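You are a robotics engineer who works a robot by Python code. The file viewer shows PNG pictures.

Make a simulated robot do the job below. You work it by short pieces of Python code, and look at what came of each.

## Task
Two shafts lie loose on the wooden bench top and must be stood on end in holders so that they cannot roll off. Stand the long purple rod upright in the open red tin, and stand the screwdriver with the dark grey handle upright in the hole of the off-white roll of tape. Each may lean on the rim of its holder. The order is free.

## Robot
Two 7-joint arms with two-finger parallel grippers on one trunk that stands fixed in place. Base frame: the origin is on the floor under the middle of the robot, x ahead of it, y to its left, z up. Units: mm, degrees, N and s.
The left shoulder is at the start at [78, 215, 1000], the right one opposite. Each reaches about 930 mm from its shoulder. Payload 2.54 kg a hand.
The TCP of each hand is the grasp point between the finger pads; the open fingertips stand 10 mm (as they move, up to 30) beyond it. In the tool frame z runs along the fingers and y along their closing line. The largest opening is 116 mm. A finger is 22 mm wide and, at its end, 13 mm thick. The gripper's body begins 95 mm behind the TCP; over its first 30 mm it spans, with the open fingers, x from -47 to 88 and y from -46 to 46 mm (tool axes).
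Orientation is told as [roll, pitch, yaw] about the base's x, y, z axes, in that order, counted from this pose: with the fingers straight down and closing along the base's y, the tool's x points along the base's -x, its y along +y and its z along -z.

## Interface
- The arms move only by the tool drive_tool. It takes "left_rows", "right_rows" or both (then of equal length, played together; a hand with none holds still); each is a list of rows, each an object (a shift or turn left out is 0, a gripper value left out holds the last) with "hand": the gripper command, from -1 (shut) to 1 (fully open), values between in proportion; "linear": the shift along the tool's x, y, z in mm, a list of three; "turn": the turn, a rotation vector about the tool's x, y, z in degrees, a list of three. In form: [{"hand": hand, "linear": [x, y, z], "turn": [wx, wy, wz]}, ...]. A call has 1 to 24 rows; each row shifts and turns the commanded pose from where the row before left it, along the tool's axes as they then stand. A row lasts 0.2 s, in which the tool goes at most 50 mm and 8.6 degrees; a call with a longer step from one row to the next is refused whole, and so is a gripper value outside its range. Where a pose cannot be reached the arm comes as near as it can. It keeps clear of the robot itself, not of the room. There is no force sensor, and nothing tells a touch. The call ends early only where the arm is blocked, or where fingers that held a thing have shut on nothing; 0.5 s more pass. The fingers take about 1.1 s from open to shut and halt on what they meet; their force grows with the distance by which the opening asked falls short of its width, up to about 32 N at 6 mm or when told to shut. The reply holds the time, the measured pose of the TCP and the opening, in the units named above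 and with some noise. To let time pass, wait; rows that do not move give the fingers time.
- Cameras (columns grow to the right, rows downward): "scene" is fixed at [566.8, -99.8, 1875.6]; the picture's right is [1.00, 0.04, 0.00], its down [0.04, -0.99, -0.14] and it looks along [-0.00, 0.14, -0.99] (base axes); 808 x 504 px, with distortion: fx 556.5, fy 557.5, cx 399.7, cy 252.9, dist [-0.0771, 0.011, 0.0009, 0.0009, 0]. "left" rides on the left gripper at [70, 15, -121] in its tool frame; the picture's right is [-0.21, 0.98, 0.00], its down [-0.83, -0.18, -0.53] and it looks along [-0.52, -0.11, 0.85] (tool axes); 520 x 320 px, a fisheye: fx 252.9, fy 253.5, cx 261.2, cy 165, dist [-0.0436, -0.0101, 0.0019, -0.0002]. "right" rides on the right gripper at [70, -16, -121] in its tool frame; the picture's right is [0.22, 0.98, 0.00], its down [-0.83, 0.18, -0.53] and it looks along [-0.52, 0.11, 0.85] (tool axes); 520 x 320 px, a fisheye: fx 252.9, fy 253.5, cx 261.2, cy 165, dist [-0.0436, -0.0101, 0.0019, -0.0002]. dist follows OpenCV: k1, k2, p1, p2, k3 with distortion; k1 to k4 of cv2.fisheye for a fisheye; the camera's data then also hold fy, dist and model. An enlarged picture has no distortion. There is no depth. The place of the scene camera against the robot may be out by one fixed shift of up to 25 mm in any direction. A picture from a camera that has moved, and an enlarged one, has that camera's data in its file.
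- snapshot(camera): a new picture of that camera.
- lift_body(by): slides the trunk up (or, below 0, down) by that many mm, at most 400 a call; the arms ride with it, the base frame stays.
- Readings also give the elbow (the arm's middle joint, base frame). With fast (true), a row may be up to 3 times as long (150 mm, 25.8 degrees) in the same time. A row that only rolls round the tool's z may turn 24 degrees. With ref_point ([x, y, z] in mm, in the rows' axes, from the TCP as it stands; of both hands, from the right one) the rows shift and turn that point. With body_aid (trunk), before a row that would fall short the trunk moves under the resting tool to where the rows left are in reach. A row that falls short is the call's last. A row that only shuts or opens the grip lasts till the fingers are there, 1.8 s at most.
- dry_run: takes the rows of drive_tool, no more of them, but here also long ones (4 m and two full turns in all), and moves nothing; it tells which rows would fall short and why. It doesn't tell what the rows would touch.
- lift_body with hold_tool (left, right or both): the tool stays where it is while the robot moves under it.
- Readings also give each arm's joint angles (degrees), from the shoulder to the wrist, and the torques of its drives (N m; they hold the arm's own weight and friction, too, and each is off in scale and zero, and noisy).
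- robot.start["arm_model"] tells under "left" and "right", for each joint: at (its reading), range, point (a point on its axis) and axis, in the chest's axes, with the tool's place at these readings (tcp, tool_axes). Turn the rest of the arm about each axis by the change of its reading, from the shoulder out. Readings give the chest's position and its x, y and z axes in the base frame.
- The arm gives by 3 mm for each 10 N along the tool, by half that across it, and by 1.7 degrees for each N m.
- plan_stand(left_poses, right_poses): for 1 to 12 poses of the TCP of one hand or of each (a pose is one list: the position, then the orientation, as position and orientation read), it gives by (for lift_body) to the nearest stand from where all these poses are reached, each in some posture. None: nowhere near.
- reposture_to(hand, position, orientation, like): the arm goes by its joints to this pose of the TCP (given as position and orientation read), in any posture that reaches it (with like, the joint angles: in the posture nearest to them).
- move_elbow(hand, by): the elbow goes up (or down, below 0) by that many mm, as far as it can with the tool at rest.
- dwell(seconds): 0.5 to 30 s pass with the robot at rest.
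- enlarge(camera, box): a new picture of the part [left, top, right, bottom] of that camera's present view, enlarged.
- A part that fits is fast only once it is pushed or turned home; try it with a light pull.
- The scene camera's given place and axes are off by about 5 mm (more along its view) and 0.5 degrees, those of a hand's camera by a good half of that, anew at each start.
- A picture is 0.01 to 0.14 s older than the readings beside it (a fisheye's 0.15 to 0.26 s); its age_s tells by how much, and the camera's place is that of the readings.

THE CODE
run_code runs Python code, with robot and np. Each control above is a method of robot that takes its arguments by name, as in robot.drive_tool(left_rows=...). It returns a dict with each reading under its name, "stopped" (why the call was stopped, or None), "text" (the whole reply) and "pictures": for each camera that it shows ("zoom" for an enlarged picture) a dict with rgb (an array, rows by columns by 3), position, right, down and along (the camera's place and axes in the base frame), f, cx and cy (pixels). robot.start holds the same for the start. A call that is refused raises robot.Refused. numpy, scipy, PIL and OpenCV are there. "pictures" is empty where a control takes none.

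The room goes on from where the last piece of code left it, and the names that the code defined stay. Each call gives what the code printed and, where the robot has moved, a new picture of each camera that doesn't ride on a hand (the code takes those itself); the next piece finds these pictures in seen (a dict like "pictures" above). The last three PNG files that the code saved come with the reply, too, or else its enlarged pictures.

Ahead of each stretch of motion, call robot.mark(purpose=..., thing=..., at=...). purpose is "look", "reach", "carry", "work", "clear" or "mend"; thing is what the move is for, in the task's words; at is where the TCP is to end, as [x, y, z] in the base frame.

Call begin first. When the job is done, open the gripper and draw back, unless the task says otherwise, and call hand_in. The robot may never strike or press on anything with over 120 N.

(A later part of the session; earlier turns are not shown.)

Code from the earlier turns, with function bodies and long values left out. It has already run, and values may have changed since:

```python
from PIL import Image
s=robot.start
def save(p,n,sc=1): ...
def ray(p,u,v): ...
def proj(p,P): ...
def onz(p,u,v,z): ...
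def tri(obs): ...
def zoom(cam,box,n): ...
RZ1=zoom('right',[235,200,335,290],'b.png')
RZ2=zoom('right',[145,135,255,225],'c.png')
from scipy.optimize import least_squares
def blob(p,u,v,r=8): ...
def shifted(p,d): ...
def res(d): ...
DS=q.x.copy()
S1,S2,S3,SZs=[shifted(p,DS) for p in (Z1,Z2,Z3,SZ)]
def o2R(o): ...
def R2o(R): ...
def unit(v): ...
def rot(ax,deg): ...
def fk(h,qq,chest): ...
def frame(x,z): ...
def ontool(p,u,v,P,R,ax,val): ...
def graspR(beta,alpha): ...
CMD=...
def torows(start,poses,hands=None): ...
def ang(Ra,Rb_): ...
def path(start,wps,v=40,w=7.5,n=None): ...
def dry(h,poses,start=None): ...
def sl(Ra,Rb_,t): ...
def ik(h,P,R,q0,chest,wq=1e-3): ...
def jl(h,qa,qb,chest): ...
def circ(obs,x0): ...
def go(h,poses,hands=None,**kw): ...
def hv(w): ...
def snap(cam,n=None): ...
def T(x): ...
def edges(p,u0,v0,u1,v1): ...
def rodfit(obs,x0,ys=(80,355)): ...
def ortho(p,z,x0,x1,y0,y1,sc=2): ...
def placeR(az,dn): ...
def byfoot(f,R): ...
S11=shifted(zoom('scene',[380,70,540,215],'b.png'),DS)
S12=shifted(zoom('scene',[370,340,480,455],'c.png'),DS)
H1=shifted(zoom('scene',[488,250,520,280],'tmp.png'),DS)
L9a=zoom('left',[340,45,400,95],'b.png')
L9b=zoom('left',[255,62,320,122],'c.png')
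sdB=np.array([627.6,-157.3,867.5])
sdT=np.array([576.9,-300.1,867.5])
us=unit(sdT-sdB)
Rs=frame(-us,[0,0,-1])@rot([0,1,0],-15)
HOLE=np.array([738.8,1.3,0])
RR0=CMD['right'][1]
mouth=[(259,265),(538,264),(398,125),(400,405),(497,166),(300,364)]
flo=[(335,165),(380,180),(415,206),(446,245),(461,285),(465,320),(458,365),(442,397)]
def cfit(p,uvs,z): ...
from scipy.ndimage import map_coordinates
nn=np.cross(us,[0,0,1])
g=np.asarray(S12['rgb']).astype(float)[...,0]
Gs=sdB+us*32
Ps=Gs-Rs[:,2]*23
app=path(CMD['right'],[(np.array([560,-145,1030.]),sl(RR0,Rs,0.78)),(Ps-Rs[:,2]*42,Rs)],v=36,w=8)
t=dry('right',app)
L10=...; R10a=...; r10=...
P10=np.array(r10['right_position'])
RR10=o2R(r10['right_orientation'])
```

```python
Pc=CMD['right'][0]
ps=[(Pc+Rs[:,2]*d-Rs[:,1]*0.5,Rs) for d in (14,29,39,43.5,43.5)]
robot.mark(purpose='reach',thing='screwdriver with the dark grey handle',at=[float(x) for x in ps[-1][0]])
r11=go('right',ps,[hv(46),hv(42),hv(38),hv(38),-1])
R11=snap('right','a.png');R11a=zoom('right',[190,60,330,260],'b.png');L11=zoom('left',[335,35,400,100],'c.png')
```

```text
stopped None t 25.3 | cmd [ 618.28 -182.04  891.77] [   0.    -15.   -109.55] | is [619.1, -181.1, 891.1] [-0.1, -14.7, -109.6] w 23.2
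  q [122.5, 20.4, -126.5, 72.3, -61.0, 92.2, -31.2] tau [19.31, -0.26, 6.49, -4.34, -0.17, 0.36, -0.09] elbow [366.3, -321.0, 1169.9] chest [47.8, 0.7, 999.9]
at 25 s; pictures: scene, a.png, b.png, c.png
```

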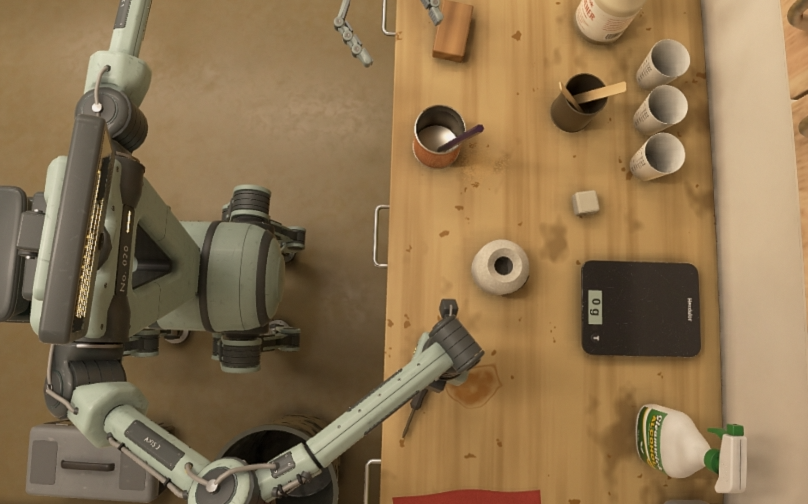

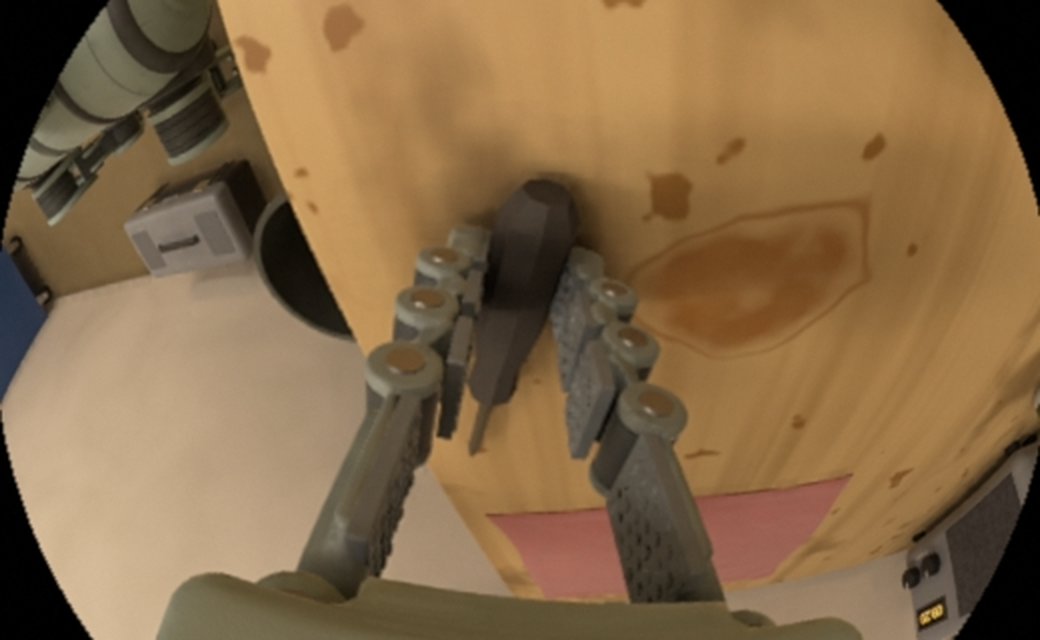

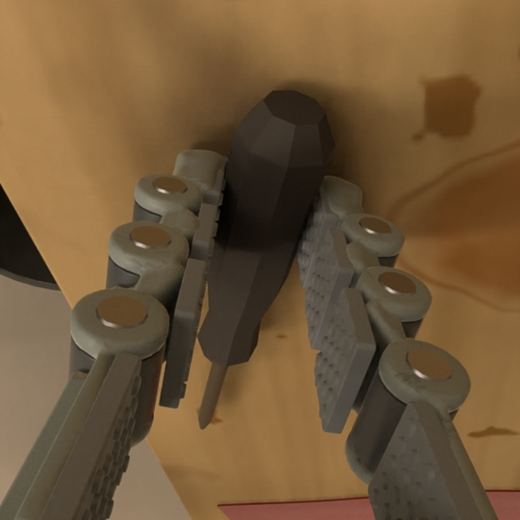

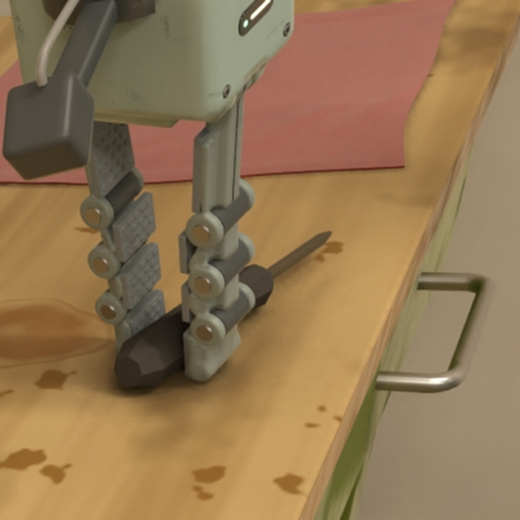

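```python
P11=np.array(r11['right_position']);RR11=o2R(r11['right_orientation'])
TIP=RR11.T@(onz(R11a,202.5,428,869.5)-P11);BUTT=RR11.T@(onz(R11a,287,105,869)-P11);print(TIP,BUTT,np.linalg.norm(TIP-BUTT))
TIP[1]=0;BUTT[1]=0
dn=np.degrees(np.arctan2(TIP[2]-BUTT[2],BUTT[0]-TIP[0]));print(dn)
Rq=placeR(60,dn)
def bytip(f,R): return (np.array(f,float)-R@TIP,R)
Pc=CMD['right'][0]
ps=path(CMD['right'],[(Pc+[2,5,35],Rs),bytip([650,-190,965],sl(Rs,Rq,0.45)),bytip([720,-35,978],sl(Rs,Rq,0.92)),bytip(HOLE+[0,0,955],Rq)],v=34,w=6.5)
for P_,R_ in ps: print(P_.round(),(P_+R_@TIP).round(),(P_+R_@np.array([88,-16,-121])).round())
t=dry('right',ps);print(t)
if 'every row' in t:
    robot.mark(purpose='carry',thing='screwdriver with the dark grey handle',at=[float(x) for x in bytip(HOLE+[0,0,876],Rq)[0]])
    r12=go('right',ps)
    R12a=zoom('right',[190,60,330,260],'a.png');L12=zoom('left',[240,10,330,110],'b.png');S13=shifted(zoom('scene',[465,220,555,300],'c.png'),DS)
```

```text
[-114.48   -1.35   52.37] [31.78 -2.17 14.52] 151.0738553462408
14.509860954245514
[ 620. -178.  924.] [ 578. -295.  903.] [ 644.  -63. 1018.]
[ 624. -171.  950.] [ 583. -286.  917.] [ 645.  -65. 1054.]
[ 632. -163.  975.] [ 591. -274.  930.] [ 649.  -68. 1090.]
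[ 642. -154.  998.] [ 602. -259.  941.] [ 654.  -70. 1123.]
[ 653. -144. 1019.] [ 615. -243.  951.] [ 660.  -73. 1152.]
[ 664. -134. 1038.] [ 628. -225.  958.] [ 666.  -76. 1177.]
[ 673. -123. 1053.] [ 641. -206.  963.] [ 670.  -79. 1196.]
[ 681. -113. 1064.] [ 652. -186.  965.] [ 671.  -83. 1211.]
[ 687. -104. 1073.] [ 661. -167.  966.] [ 670.  -87. 1221.]
[ 691.  -94. 1081.] [ 671. -146.  968.] [ 669.  -92. 1230.]
[ 696.  -85. 1089.] [ 680. -125.  971.] [ 666.  -96. 1236.]
[ 700.  -74. 1095.] [ 689. -103.  973.] [ 664. -100. 1239.]
[ 705.  -63. 1100.] [699. -80. 975.] [ 662. -102. 1239.]
[ 710.  -51. 1103.] [710. -56. 977.] [ 661. -102. 1236.]
[ 717.  -37. 1103.] [723. -30. 977.] [ 662. -100. 1227.]
[ 728.  -18. 1079.] [739.   1. 955.] [ 666.  -92. 1194.]
every row is in reach
stopped None t 29.0 | cmd [ 727.79  -17.76 1078.95] [  -0.     75.49 -120.  ] | is [728.1, -18.9, 1079.7] [-0.8, 75.7, -120.8] w 23.2
  q [107.0, 39.4, -94.0, 80.1, -39.4, 29.8, -39.6] tau [19.61, -1.24, 10.27, -2.11, 0.49, -1.32, -0.02] elbow [348.8, -422.6, 1080.2] chest [47.7, 0.5, 999.1]
at 29 s; pictures: scene, a.png, b.png, c.png
```

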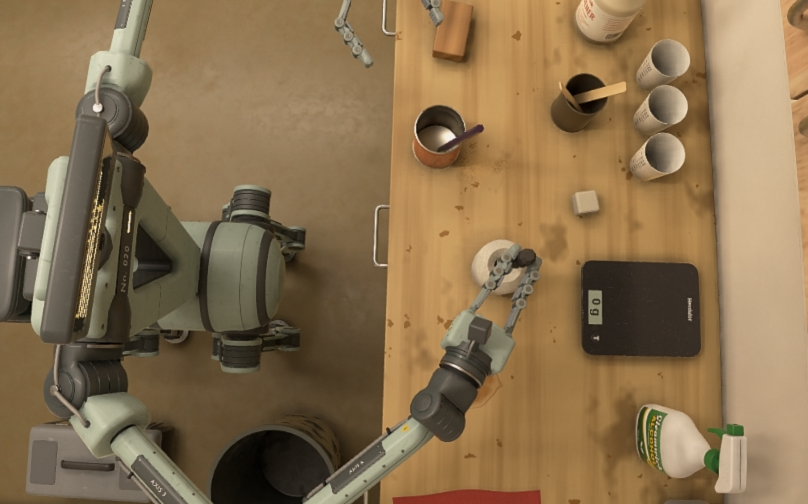

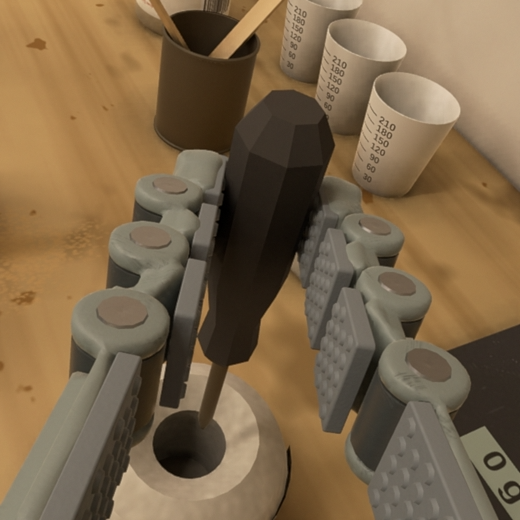

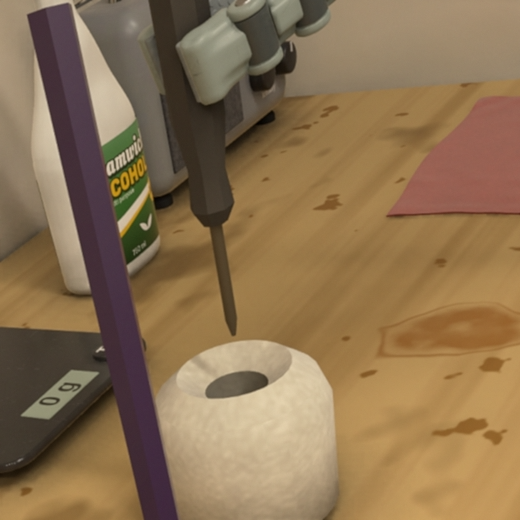

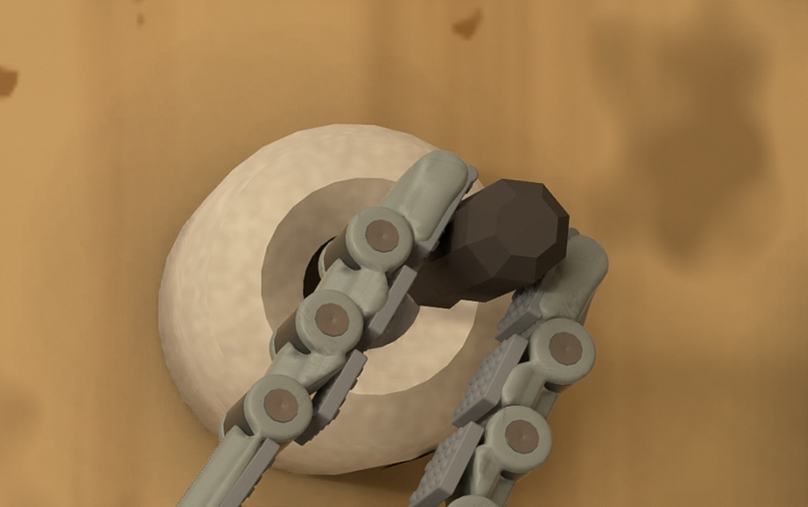

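```python
tp=tri([(R12a,202.5,428),(L12,233.5,336)]);tc=tri([(R12a,192,441),(L12,234,369.5)]);mc=tri([(R12a,189,444),(L12,237,386)])
print(tp,tc,mc,tp[0]-mc[0],tp[0]-tc[0])
print('butt',tri([(R12a,287,105),(S13,528,224)]),'mouth',tri([(R12a,189,444),(H1,398.5,265)]))
P12=np.array(r12['right_position']);RR12=o2R(r12['right_orientation']);print(P12+RR12@TIP,P12+RR12@BUTT)
print(onz(R12a,202.5,428,955.5),onz(R12a,189,444,930))
```

```text
(array([737.45,  -3.54, 959.21]), [0.8, 0.8]) (array([737.08,  -0.08, 943.36]), [1.7, 1.7]) (array([736.68,   1.8 , 935.83]), [0.7, 0.7]) [ 0.77 -5.34 23.38] [ 0.37 -3.46 15.85]
butt (array([ 740.4 ,   -2.16, 1104.98]), [3.0, 3.0]) mouth (array([736.83,   0.94, 936.4 ]), [1.0, 1.0])
[738.97   0.77 955.84] [ 739.15    0.03 1106.91]
[737.88  -2.31 955.5 ] [737.76   3.93 930.  ]
at 29 s; pictures: none, as the robot has not moved
```

```python
xy0=HOLE.copy();xy1=HOLE+[-1.2,2.8,0]
ps=[bytip(xy0+(xy1-xy0)*a_+[0,0,z_],placeR(60,dn+l_)) for a_,z_,l_ in ((0.6,942,0.4),(1,923,1.1),(1,904,1.9),(1,889,2.6),(1,881,3.1),(1,877,3.4),(1,875,3.5))]
print(dry('right',ps))
robot.mark(purpose='carry',thing='screwdriver with the dark grey handle',at=[float(x) for x in ps[-1][0]])
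r13=go('right',ps)
R13a=zoom('right',[190,60,330,260],'a.png');L13=zoom('left',[240,25,330,125],'b.png');S14=shifted(zoom('scene',[465,220,555,300],'c.png'),DS)
```

```text
every row is in reach
stopped None t 30.8 | cmd [ 730.4    -8.38 1000.06] [   0.     71.99 -120.  ] | is [730.7, -5.3, 1000.5] [-0.2, 72.0, -120.0] w 23.2
  q [102.6, 38.7, -97.6, 82.2, -40.2, 25.9, -42.5] tau [19.7, -0.71, 10.83, -1.41, 0.49, -1.45, -0.05] elbow [356.5, -421.9, 1059.4] chest [47.8, 0.7, 999.6]
at 31 s; pictures: scene, a.png, b.png, c.png
```

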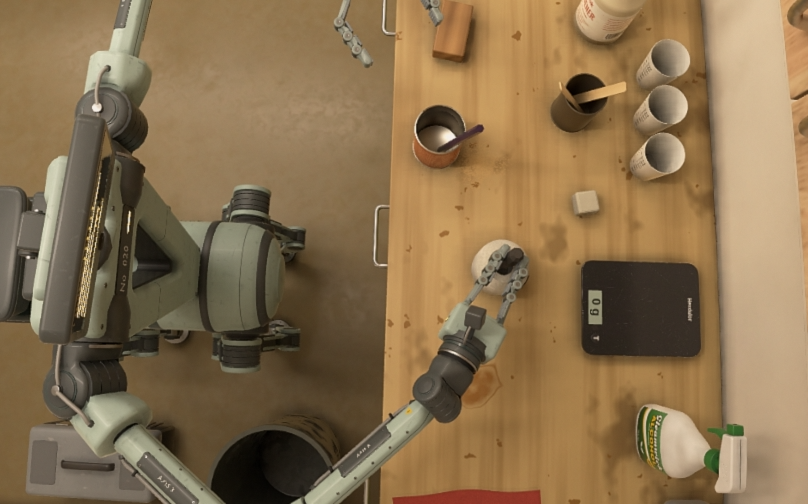

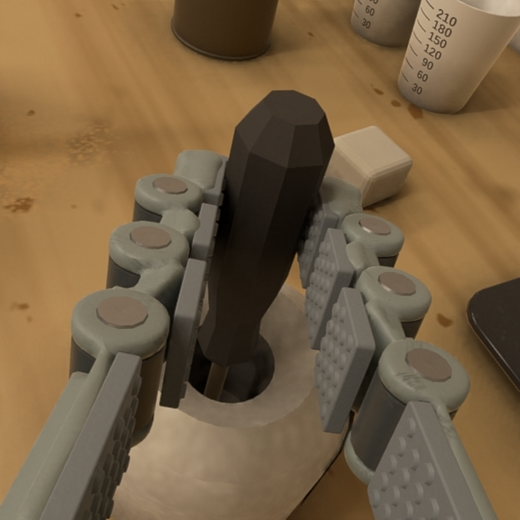

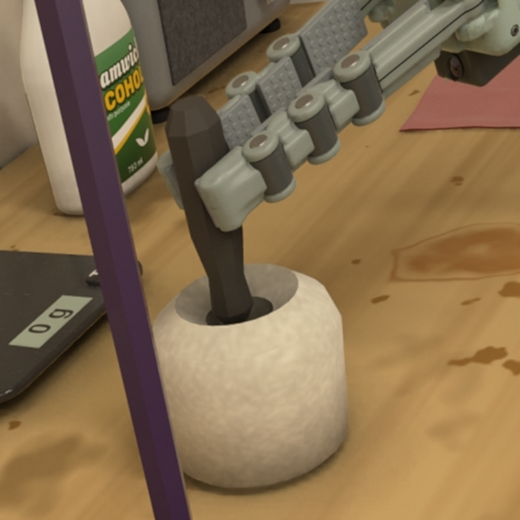

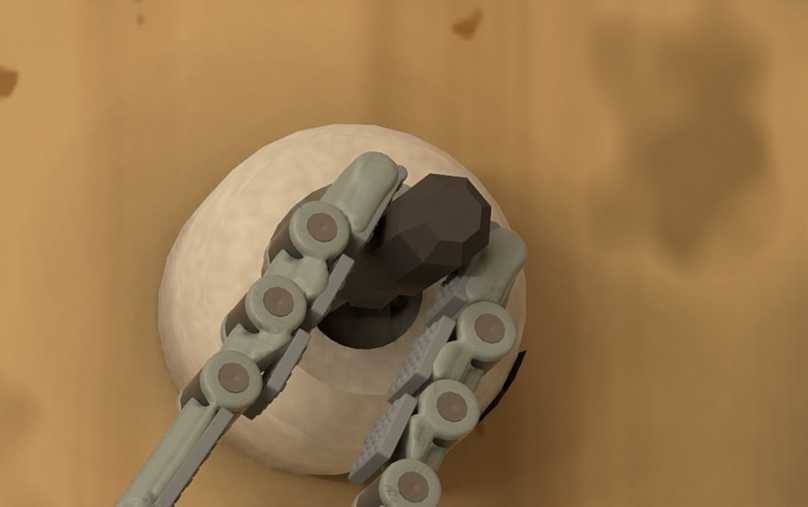

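```python
Pc,Rc=CMD['right']
ps=[(Pc+np.array([0.3,-1.5,-2]),Rc),(Pc+np.array([0.4,-2,-3.3]),Rc)]
robot.mark(purpose='carry',thing='screwdriver with the dark grey handle',at=[float(x) for x in ps[-1][0]])
r14=go('right',ps)
R14a=zoom('right',[190,60,330,260],'a.png');L14=zoom('left',[240,25,330,125],'b.png')
```

```text
stopped None t 31.6 | cmd [730.8  -10.38 996.76] [   0.     71.99 -120.  ] | is [730.7, -8.9, 995.7] [-0.3, 72.0, -120.0] w 23.2
  q [102.0, 39.0, -97.4, 82.3, -40.2, 25.9, -43.0] tau [19.37, -0.41, 11.21, -1.27, 0.62, -1.3, -0.09] elbow [358.9, -417.2, 1054.6] chest [47.9, 0.7, 999.6]
at 32 s; pictures: scene, a.png, b.png
```

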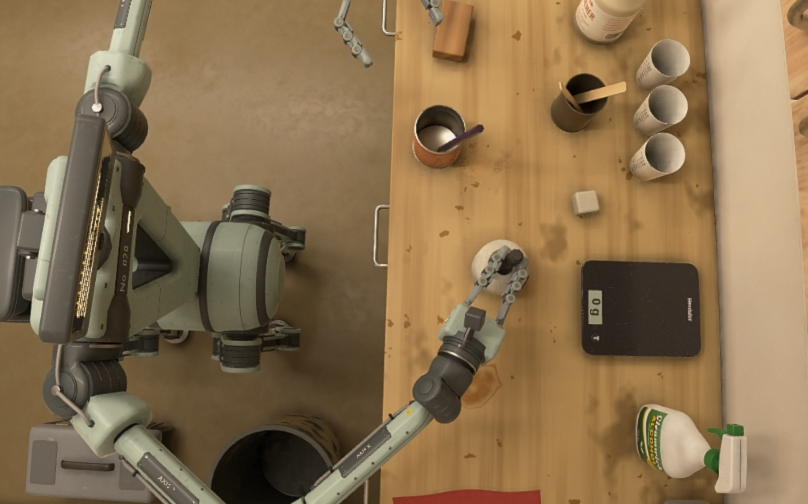

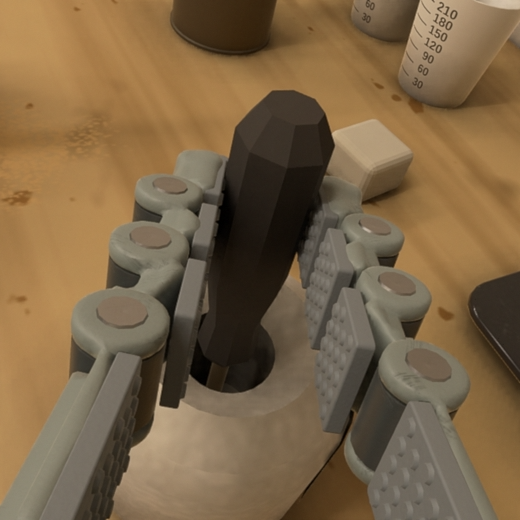

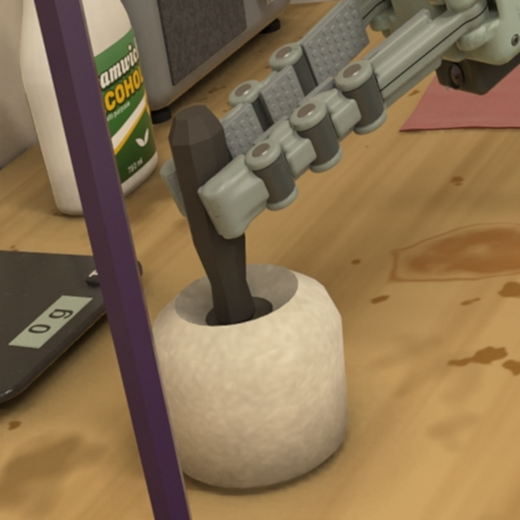

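```python
Pc,Rc=CMD['right']
ps=[(Pc+np.array([0.3,-0.6,-3]),Rc),(Pc+np.array([0.5,-1,-5.5]),Rc)]
robot.mark(purpose='carry',thing='screwdriver with the dark grey handle',at=[float(x) for x in ps[-1][0]])
r15=go('right',ps)
R15a=zoom('right',[190,60,330,260],'a.png');L15=zoom('left',[240,25,330,125],'b.png')
```

```text
stopped None t 32.3 | cmd [731.3  -11.38 991.26] [   0.     71.99 -120.  ] | is [731.9, -9.5, 990.9] [-0.2, 72.0, -119.9] w 23.2
  q [101.4, 39.1, -97.1, 82.1, -40.2, 25.9, -43.7] tau [19.92, -1.38, 10.9, -1.58, 0.54, -1.32, -0.01] elbow [356.5, -420.2, 1050.3] chest [47.9, 0.7, 999.6]
at 32 s; pictures: scene, a.png, b.png
```

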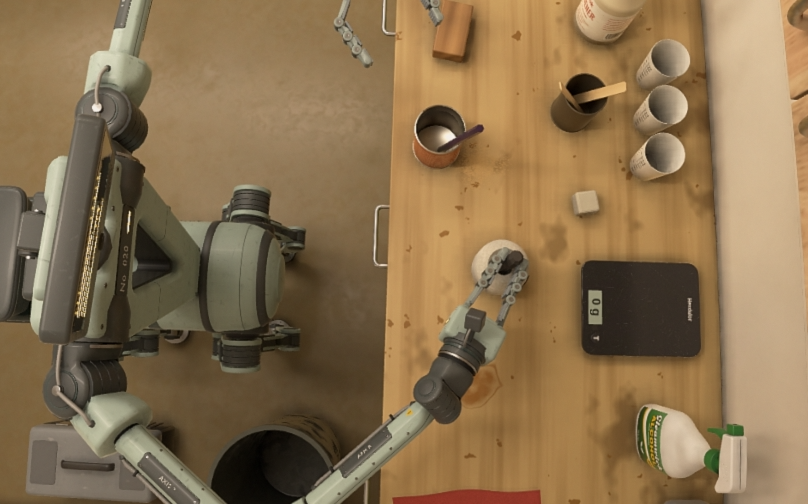

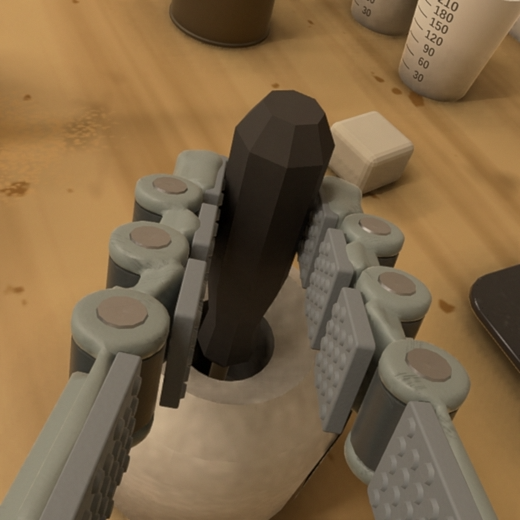

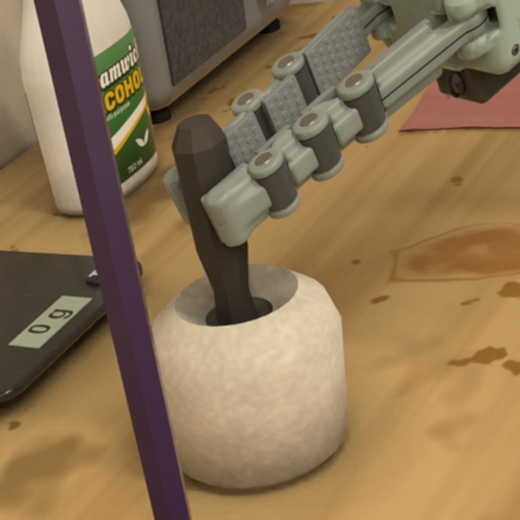

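```python
Pc,Rc=CMD['right']
ps=[(Pc+np.array([0,-0.4,-3.5]),Rc),(Pc+np.array([0,-0.7,-6.5]),Rc)]
robot.mark(purpose='carry',thing='screwdriver with the dark grey handle',at=[float(x) for x in ps[-1][0]])
r16=go('right',ps)
R16a=zoom('right',[190,60,330,260],'a.png');L16=zoom('left',[240,25,330,125],'b.png')
```

```text
stopped None t 33.0 | cmd [731.3  -12.08 984.76] [   0.     71.99 -120.  ] | is [732.5, -11.0, 985.3] [-0.3, 72.0, -120.0] w 23.2
  q [100.5, 39.3, -96.9, 82.4, -40.3, 25.5, -44.2] tau [19.54, -0.64, 11.49, -1.24, 0.65, -1.25, -0.11] elbow [357.9, -420.8, 1049.8] chest [47.9, 0.7, 999.6]
at 33 s; pictures: scene, a.png, b.png
```

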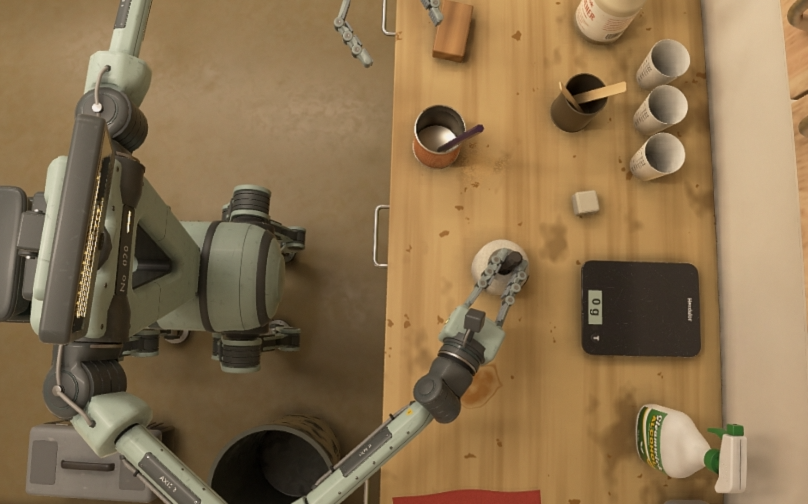

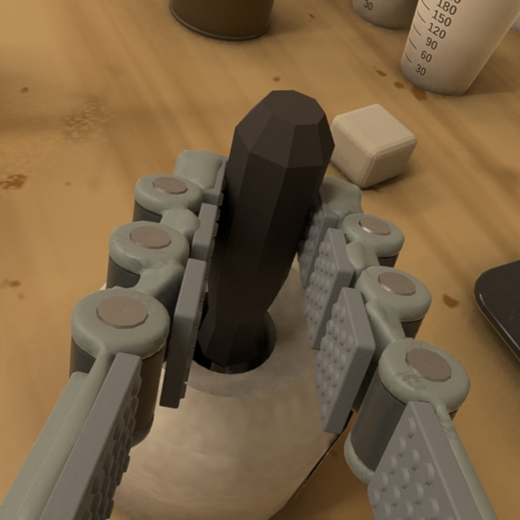

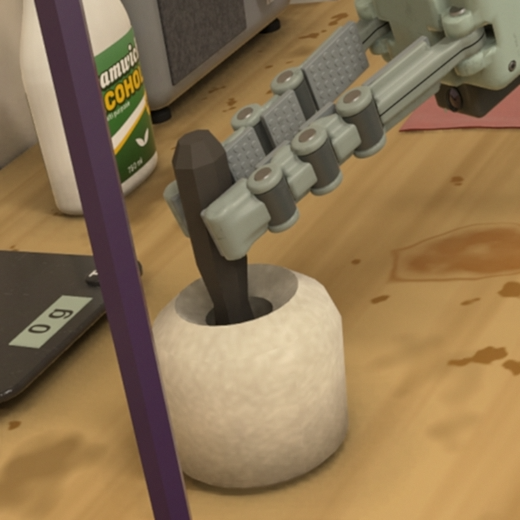

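```python
Pc,Rc=CMD['right'];zb=Rc[:,2]
ps=[(Pc,Rc)]+[(Pc-zb*d+np.array([0,0,u]),Rc) for d,u in ((8,0),(30,2),(65,8),(100,16),(130,24),(145,28))]
t=dry('right',ps);print(t)
if 'every row' in t:
    robot.mark(purpose='clear',thing='screwdriver with the dark grey handle',at=[float(x) for x in ps[-1][0]])
    r17=go('right',ps,[hv(55),hv(75),1,1,1,1,1])
    R17=zoom('right',[120,40,340,240],'a.png');L17=zoom('left',[240,25,330,125],'b.png');S15=shifted(zoom('scene',[390,90,560,305],'c.png'),DS)
```

```text
every row is in reach
stopped None t 35.5 | cmd [ 662.35 -131.5  1057.59] [   0.     71.99 -120.  ] | is [663.3, -131.0, 1058.7] [0.2, 72.2, -120.2] w 115.8
  q [108.3, 58.5, -93.7, 93.4, -40.0, 37.5, -41.1] tau [15.36, -2.29, 10.63, -1.86, 0.79, -1.11, -0.09] elbow [268.0, -506.0, 1058.8] chest [47.8, 0.7, 999.6]
at 36 s; pictures: scene, a.png, b.png, c.png
```

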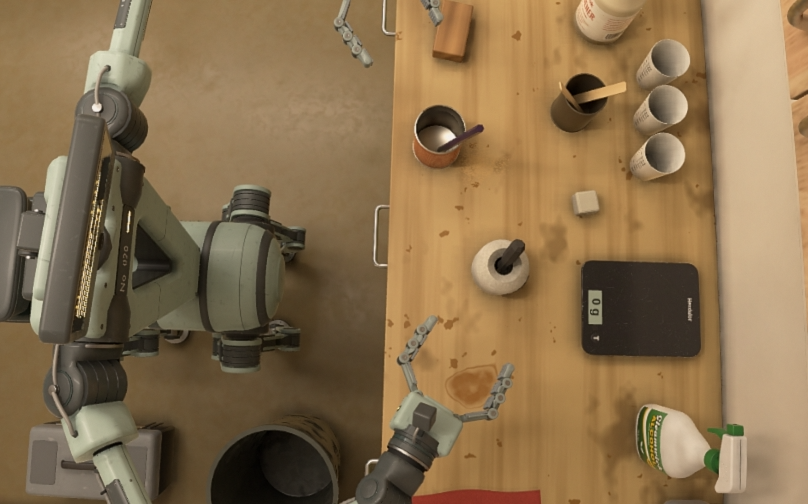

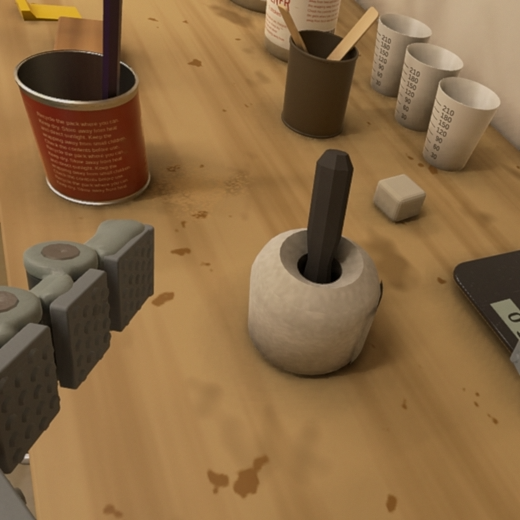

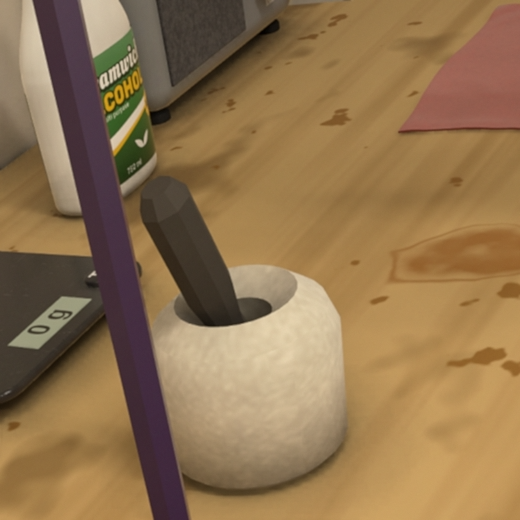

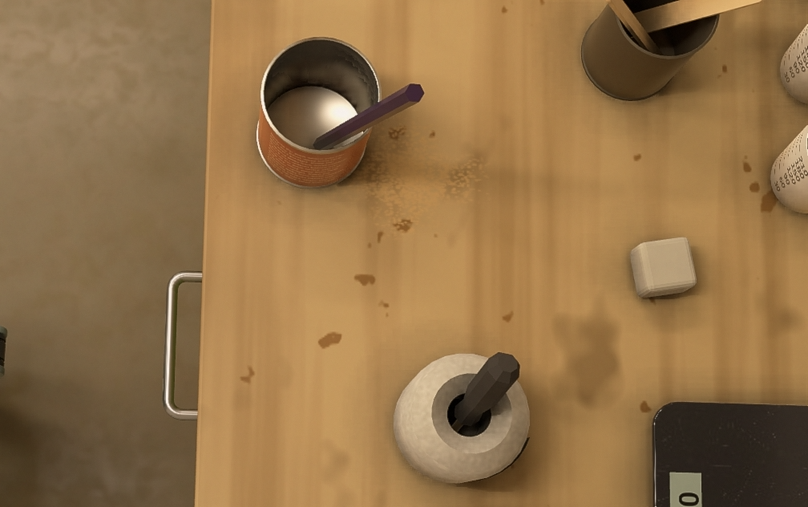

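```python
robot.dwell(seconds=2)
S16=shifted(zoom('scene',[390,90,560,305],'c.png'),DS);L18=zoom('left',[240,25,330,125],'b.png')
for a_,b_ in ((S15,S16),(L17,L18)): print((np.abs(np.asarray(a_['rgb']).astype(float)-np.asarray(b_['rgb'])).max(2)>40).sum())
bt=tri([(S16,506,364),(R17,335,156)]);print('butt',bt)
d=bt[0]-[739,1.4,930];print('screwdriver lean',np.degrees(np.arctan2(np.hypot(*d[:2])-6.5,d[2])))
print('rod top',onz(S11,473,207,1125),onz(S16,415,92,1125));d=onz(S16,415,92,1125)-onz(S11,333,283,860);print('rod lean',np.degrees(np.arctan2(np.hypot(*d[:2]),d[2])))
Sf=snap('scene');Image.fromarray(((np.asarray(Sf['rgb']).astype(float)+np.asarray(s['pictures']['scene']['rgb']))/2).astype(np.uint8)).save('a.png')
```

```text
0
1756
butt (array([ 748.93,   29.19, 1000.26]), [2.0, 2.0])
screwdriver lean 18.133004923388725
rod top [ 668.97  170.36 1125.  ] [ 668.75  170.93 1125.  ]
rod lean 14.007539001602291
at 38 s; pictures: scene, c.png, b.png, a.png
```

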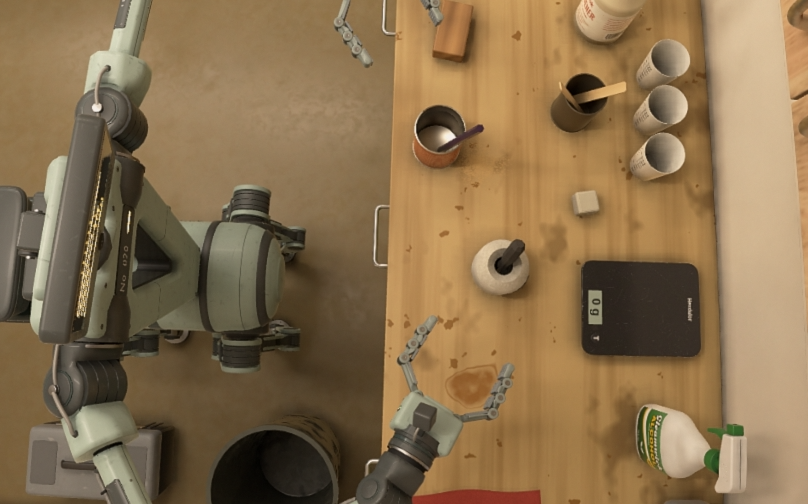

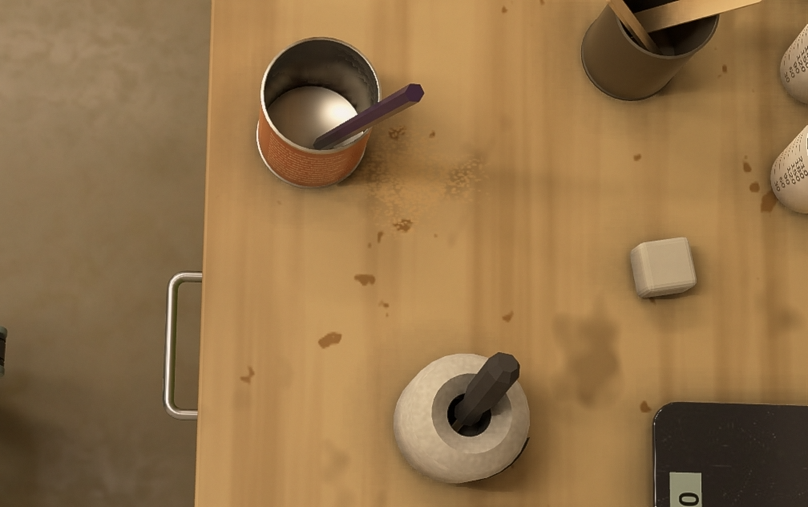

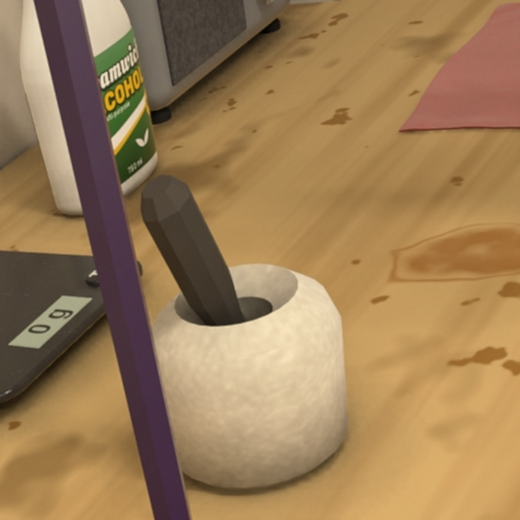

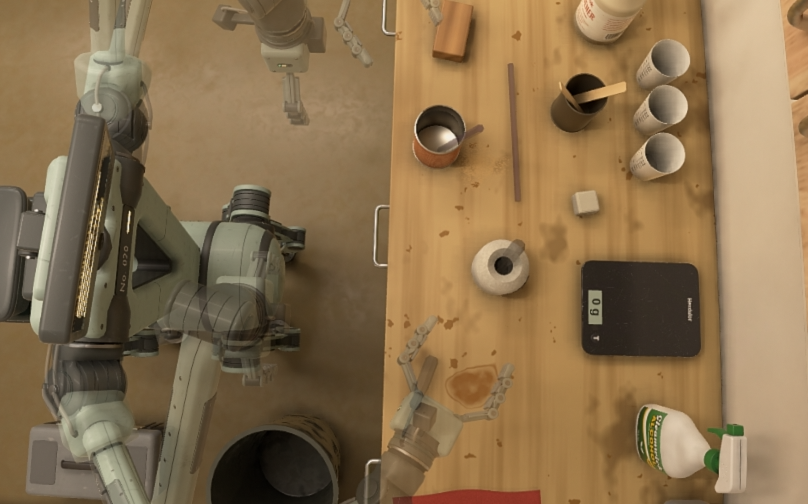

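Request:
hand_in()

```text
Handed in.
```

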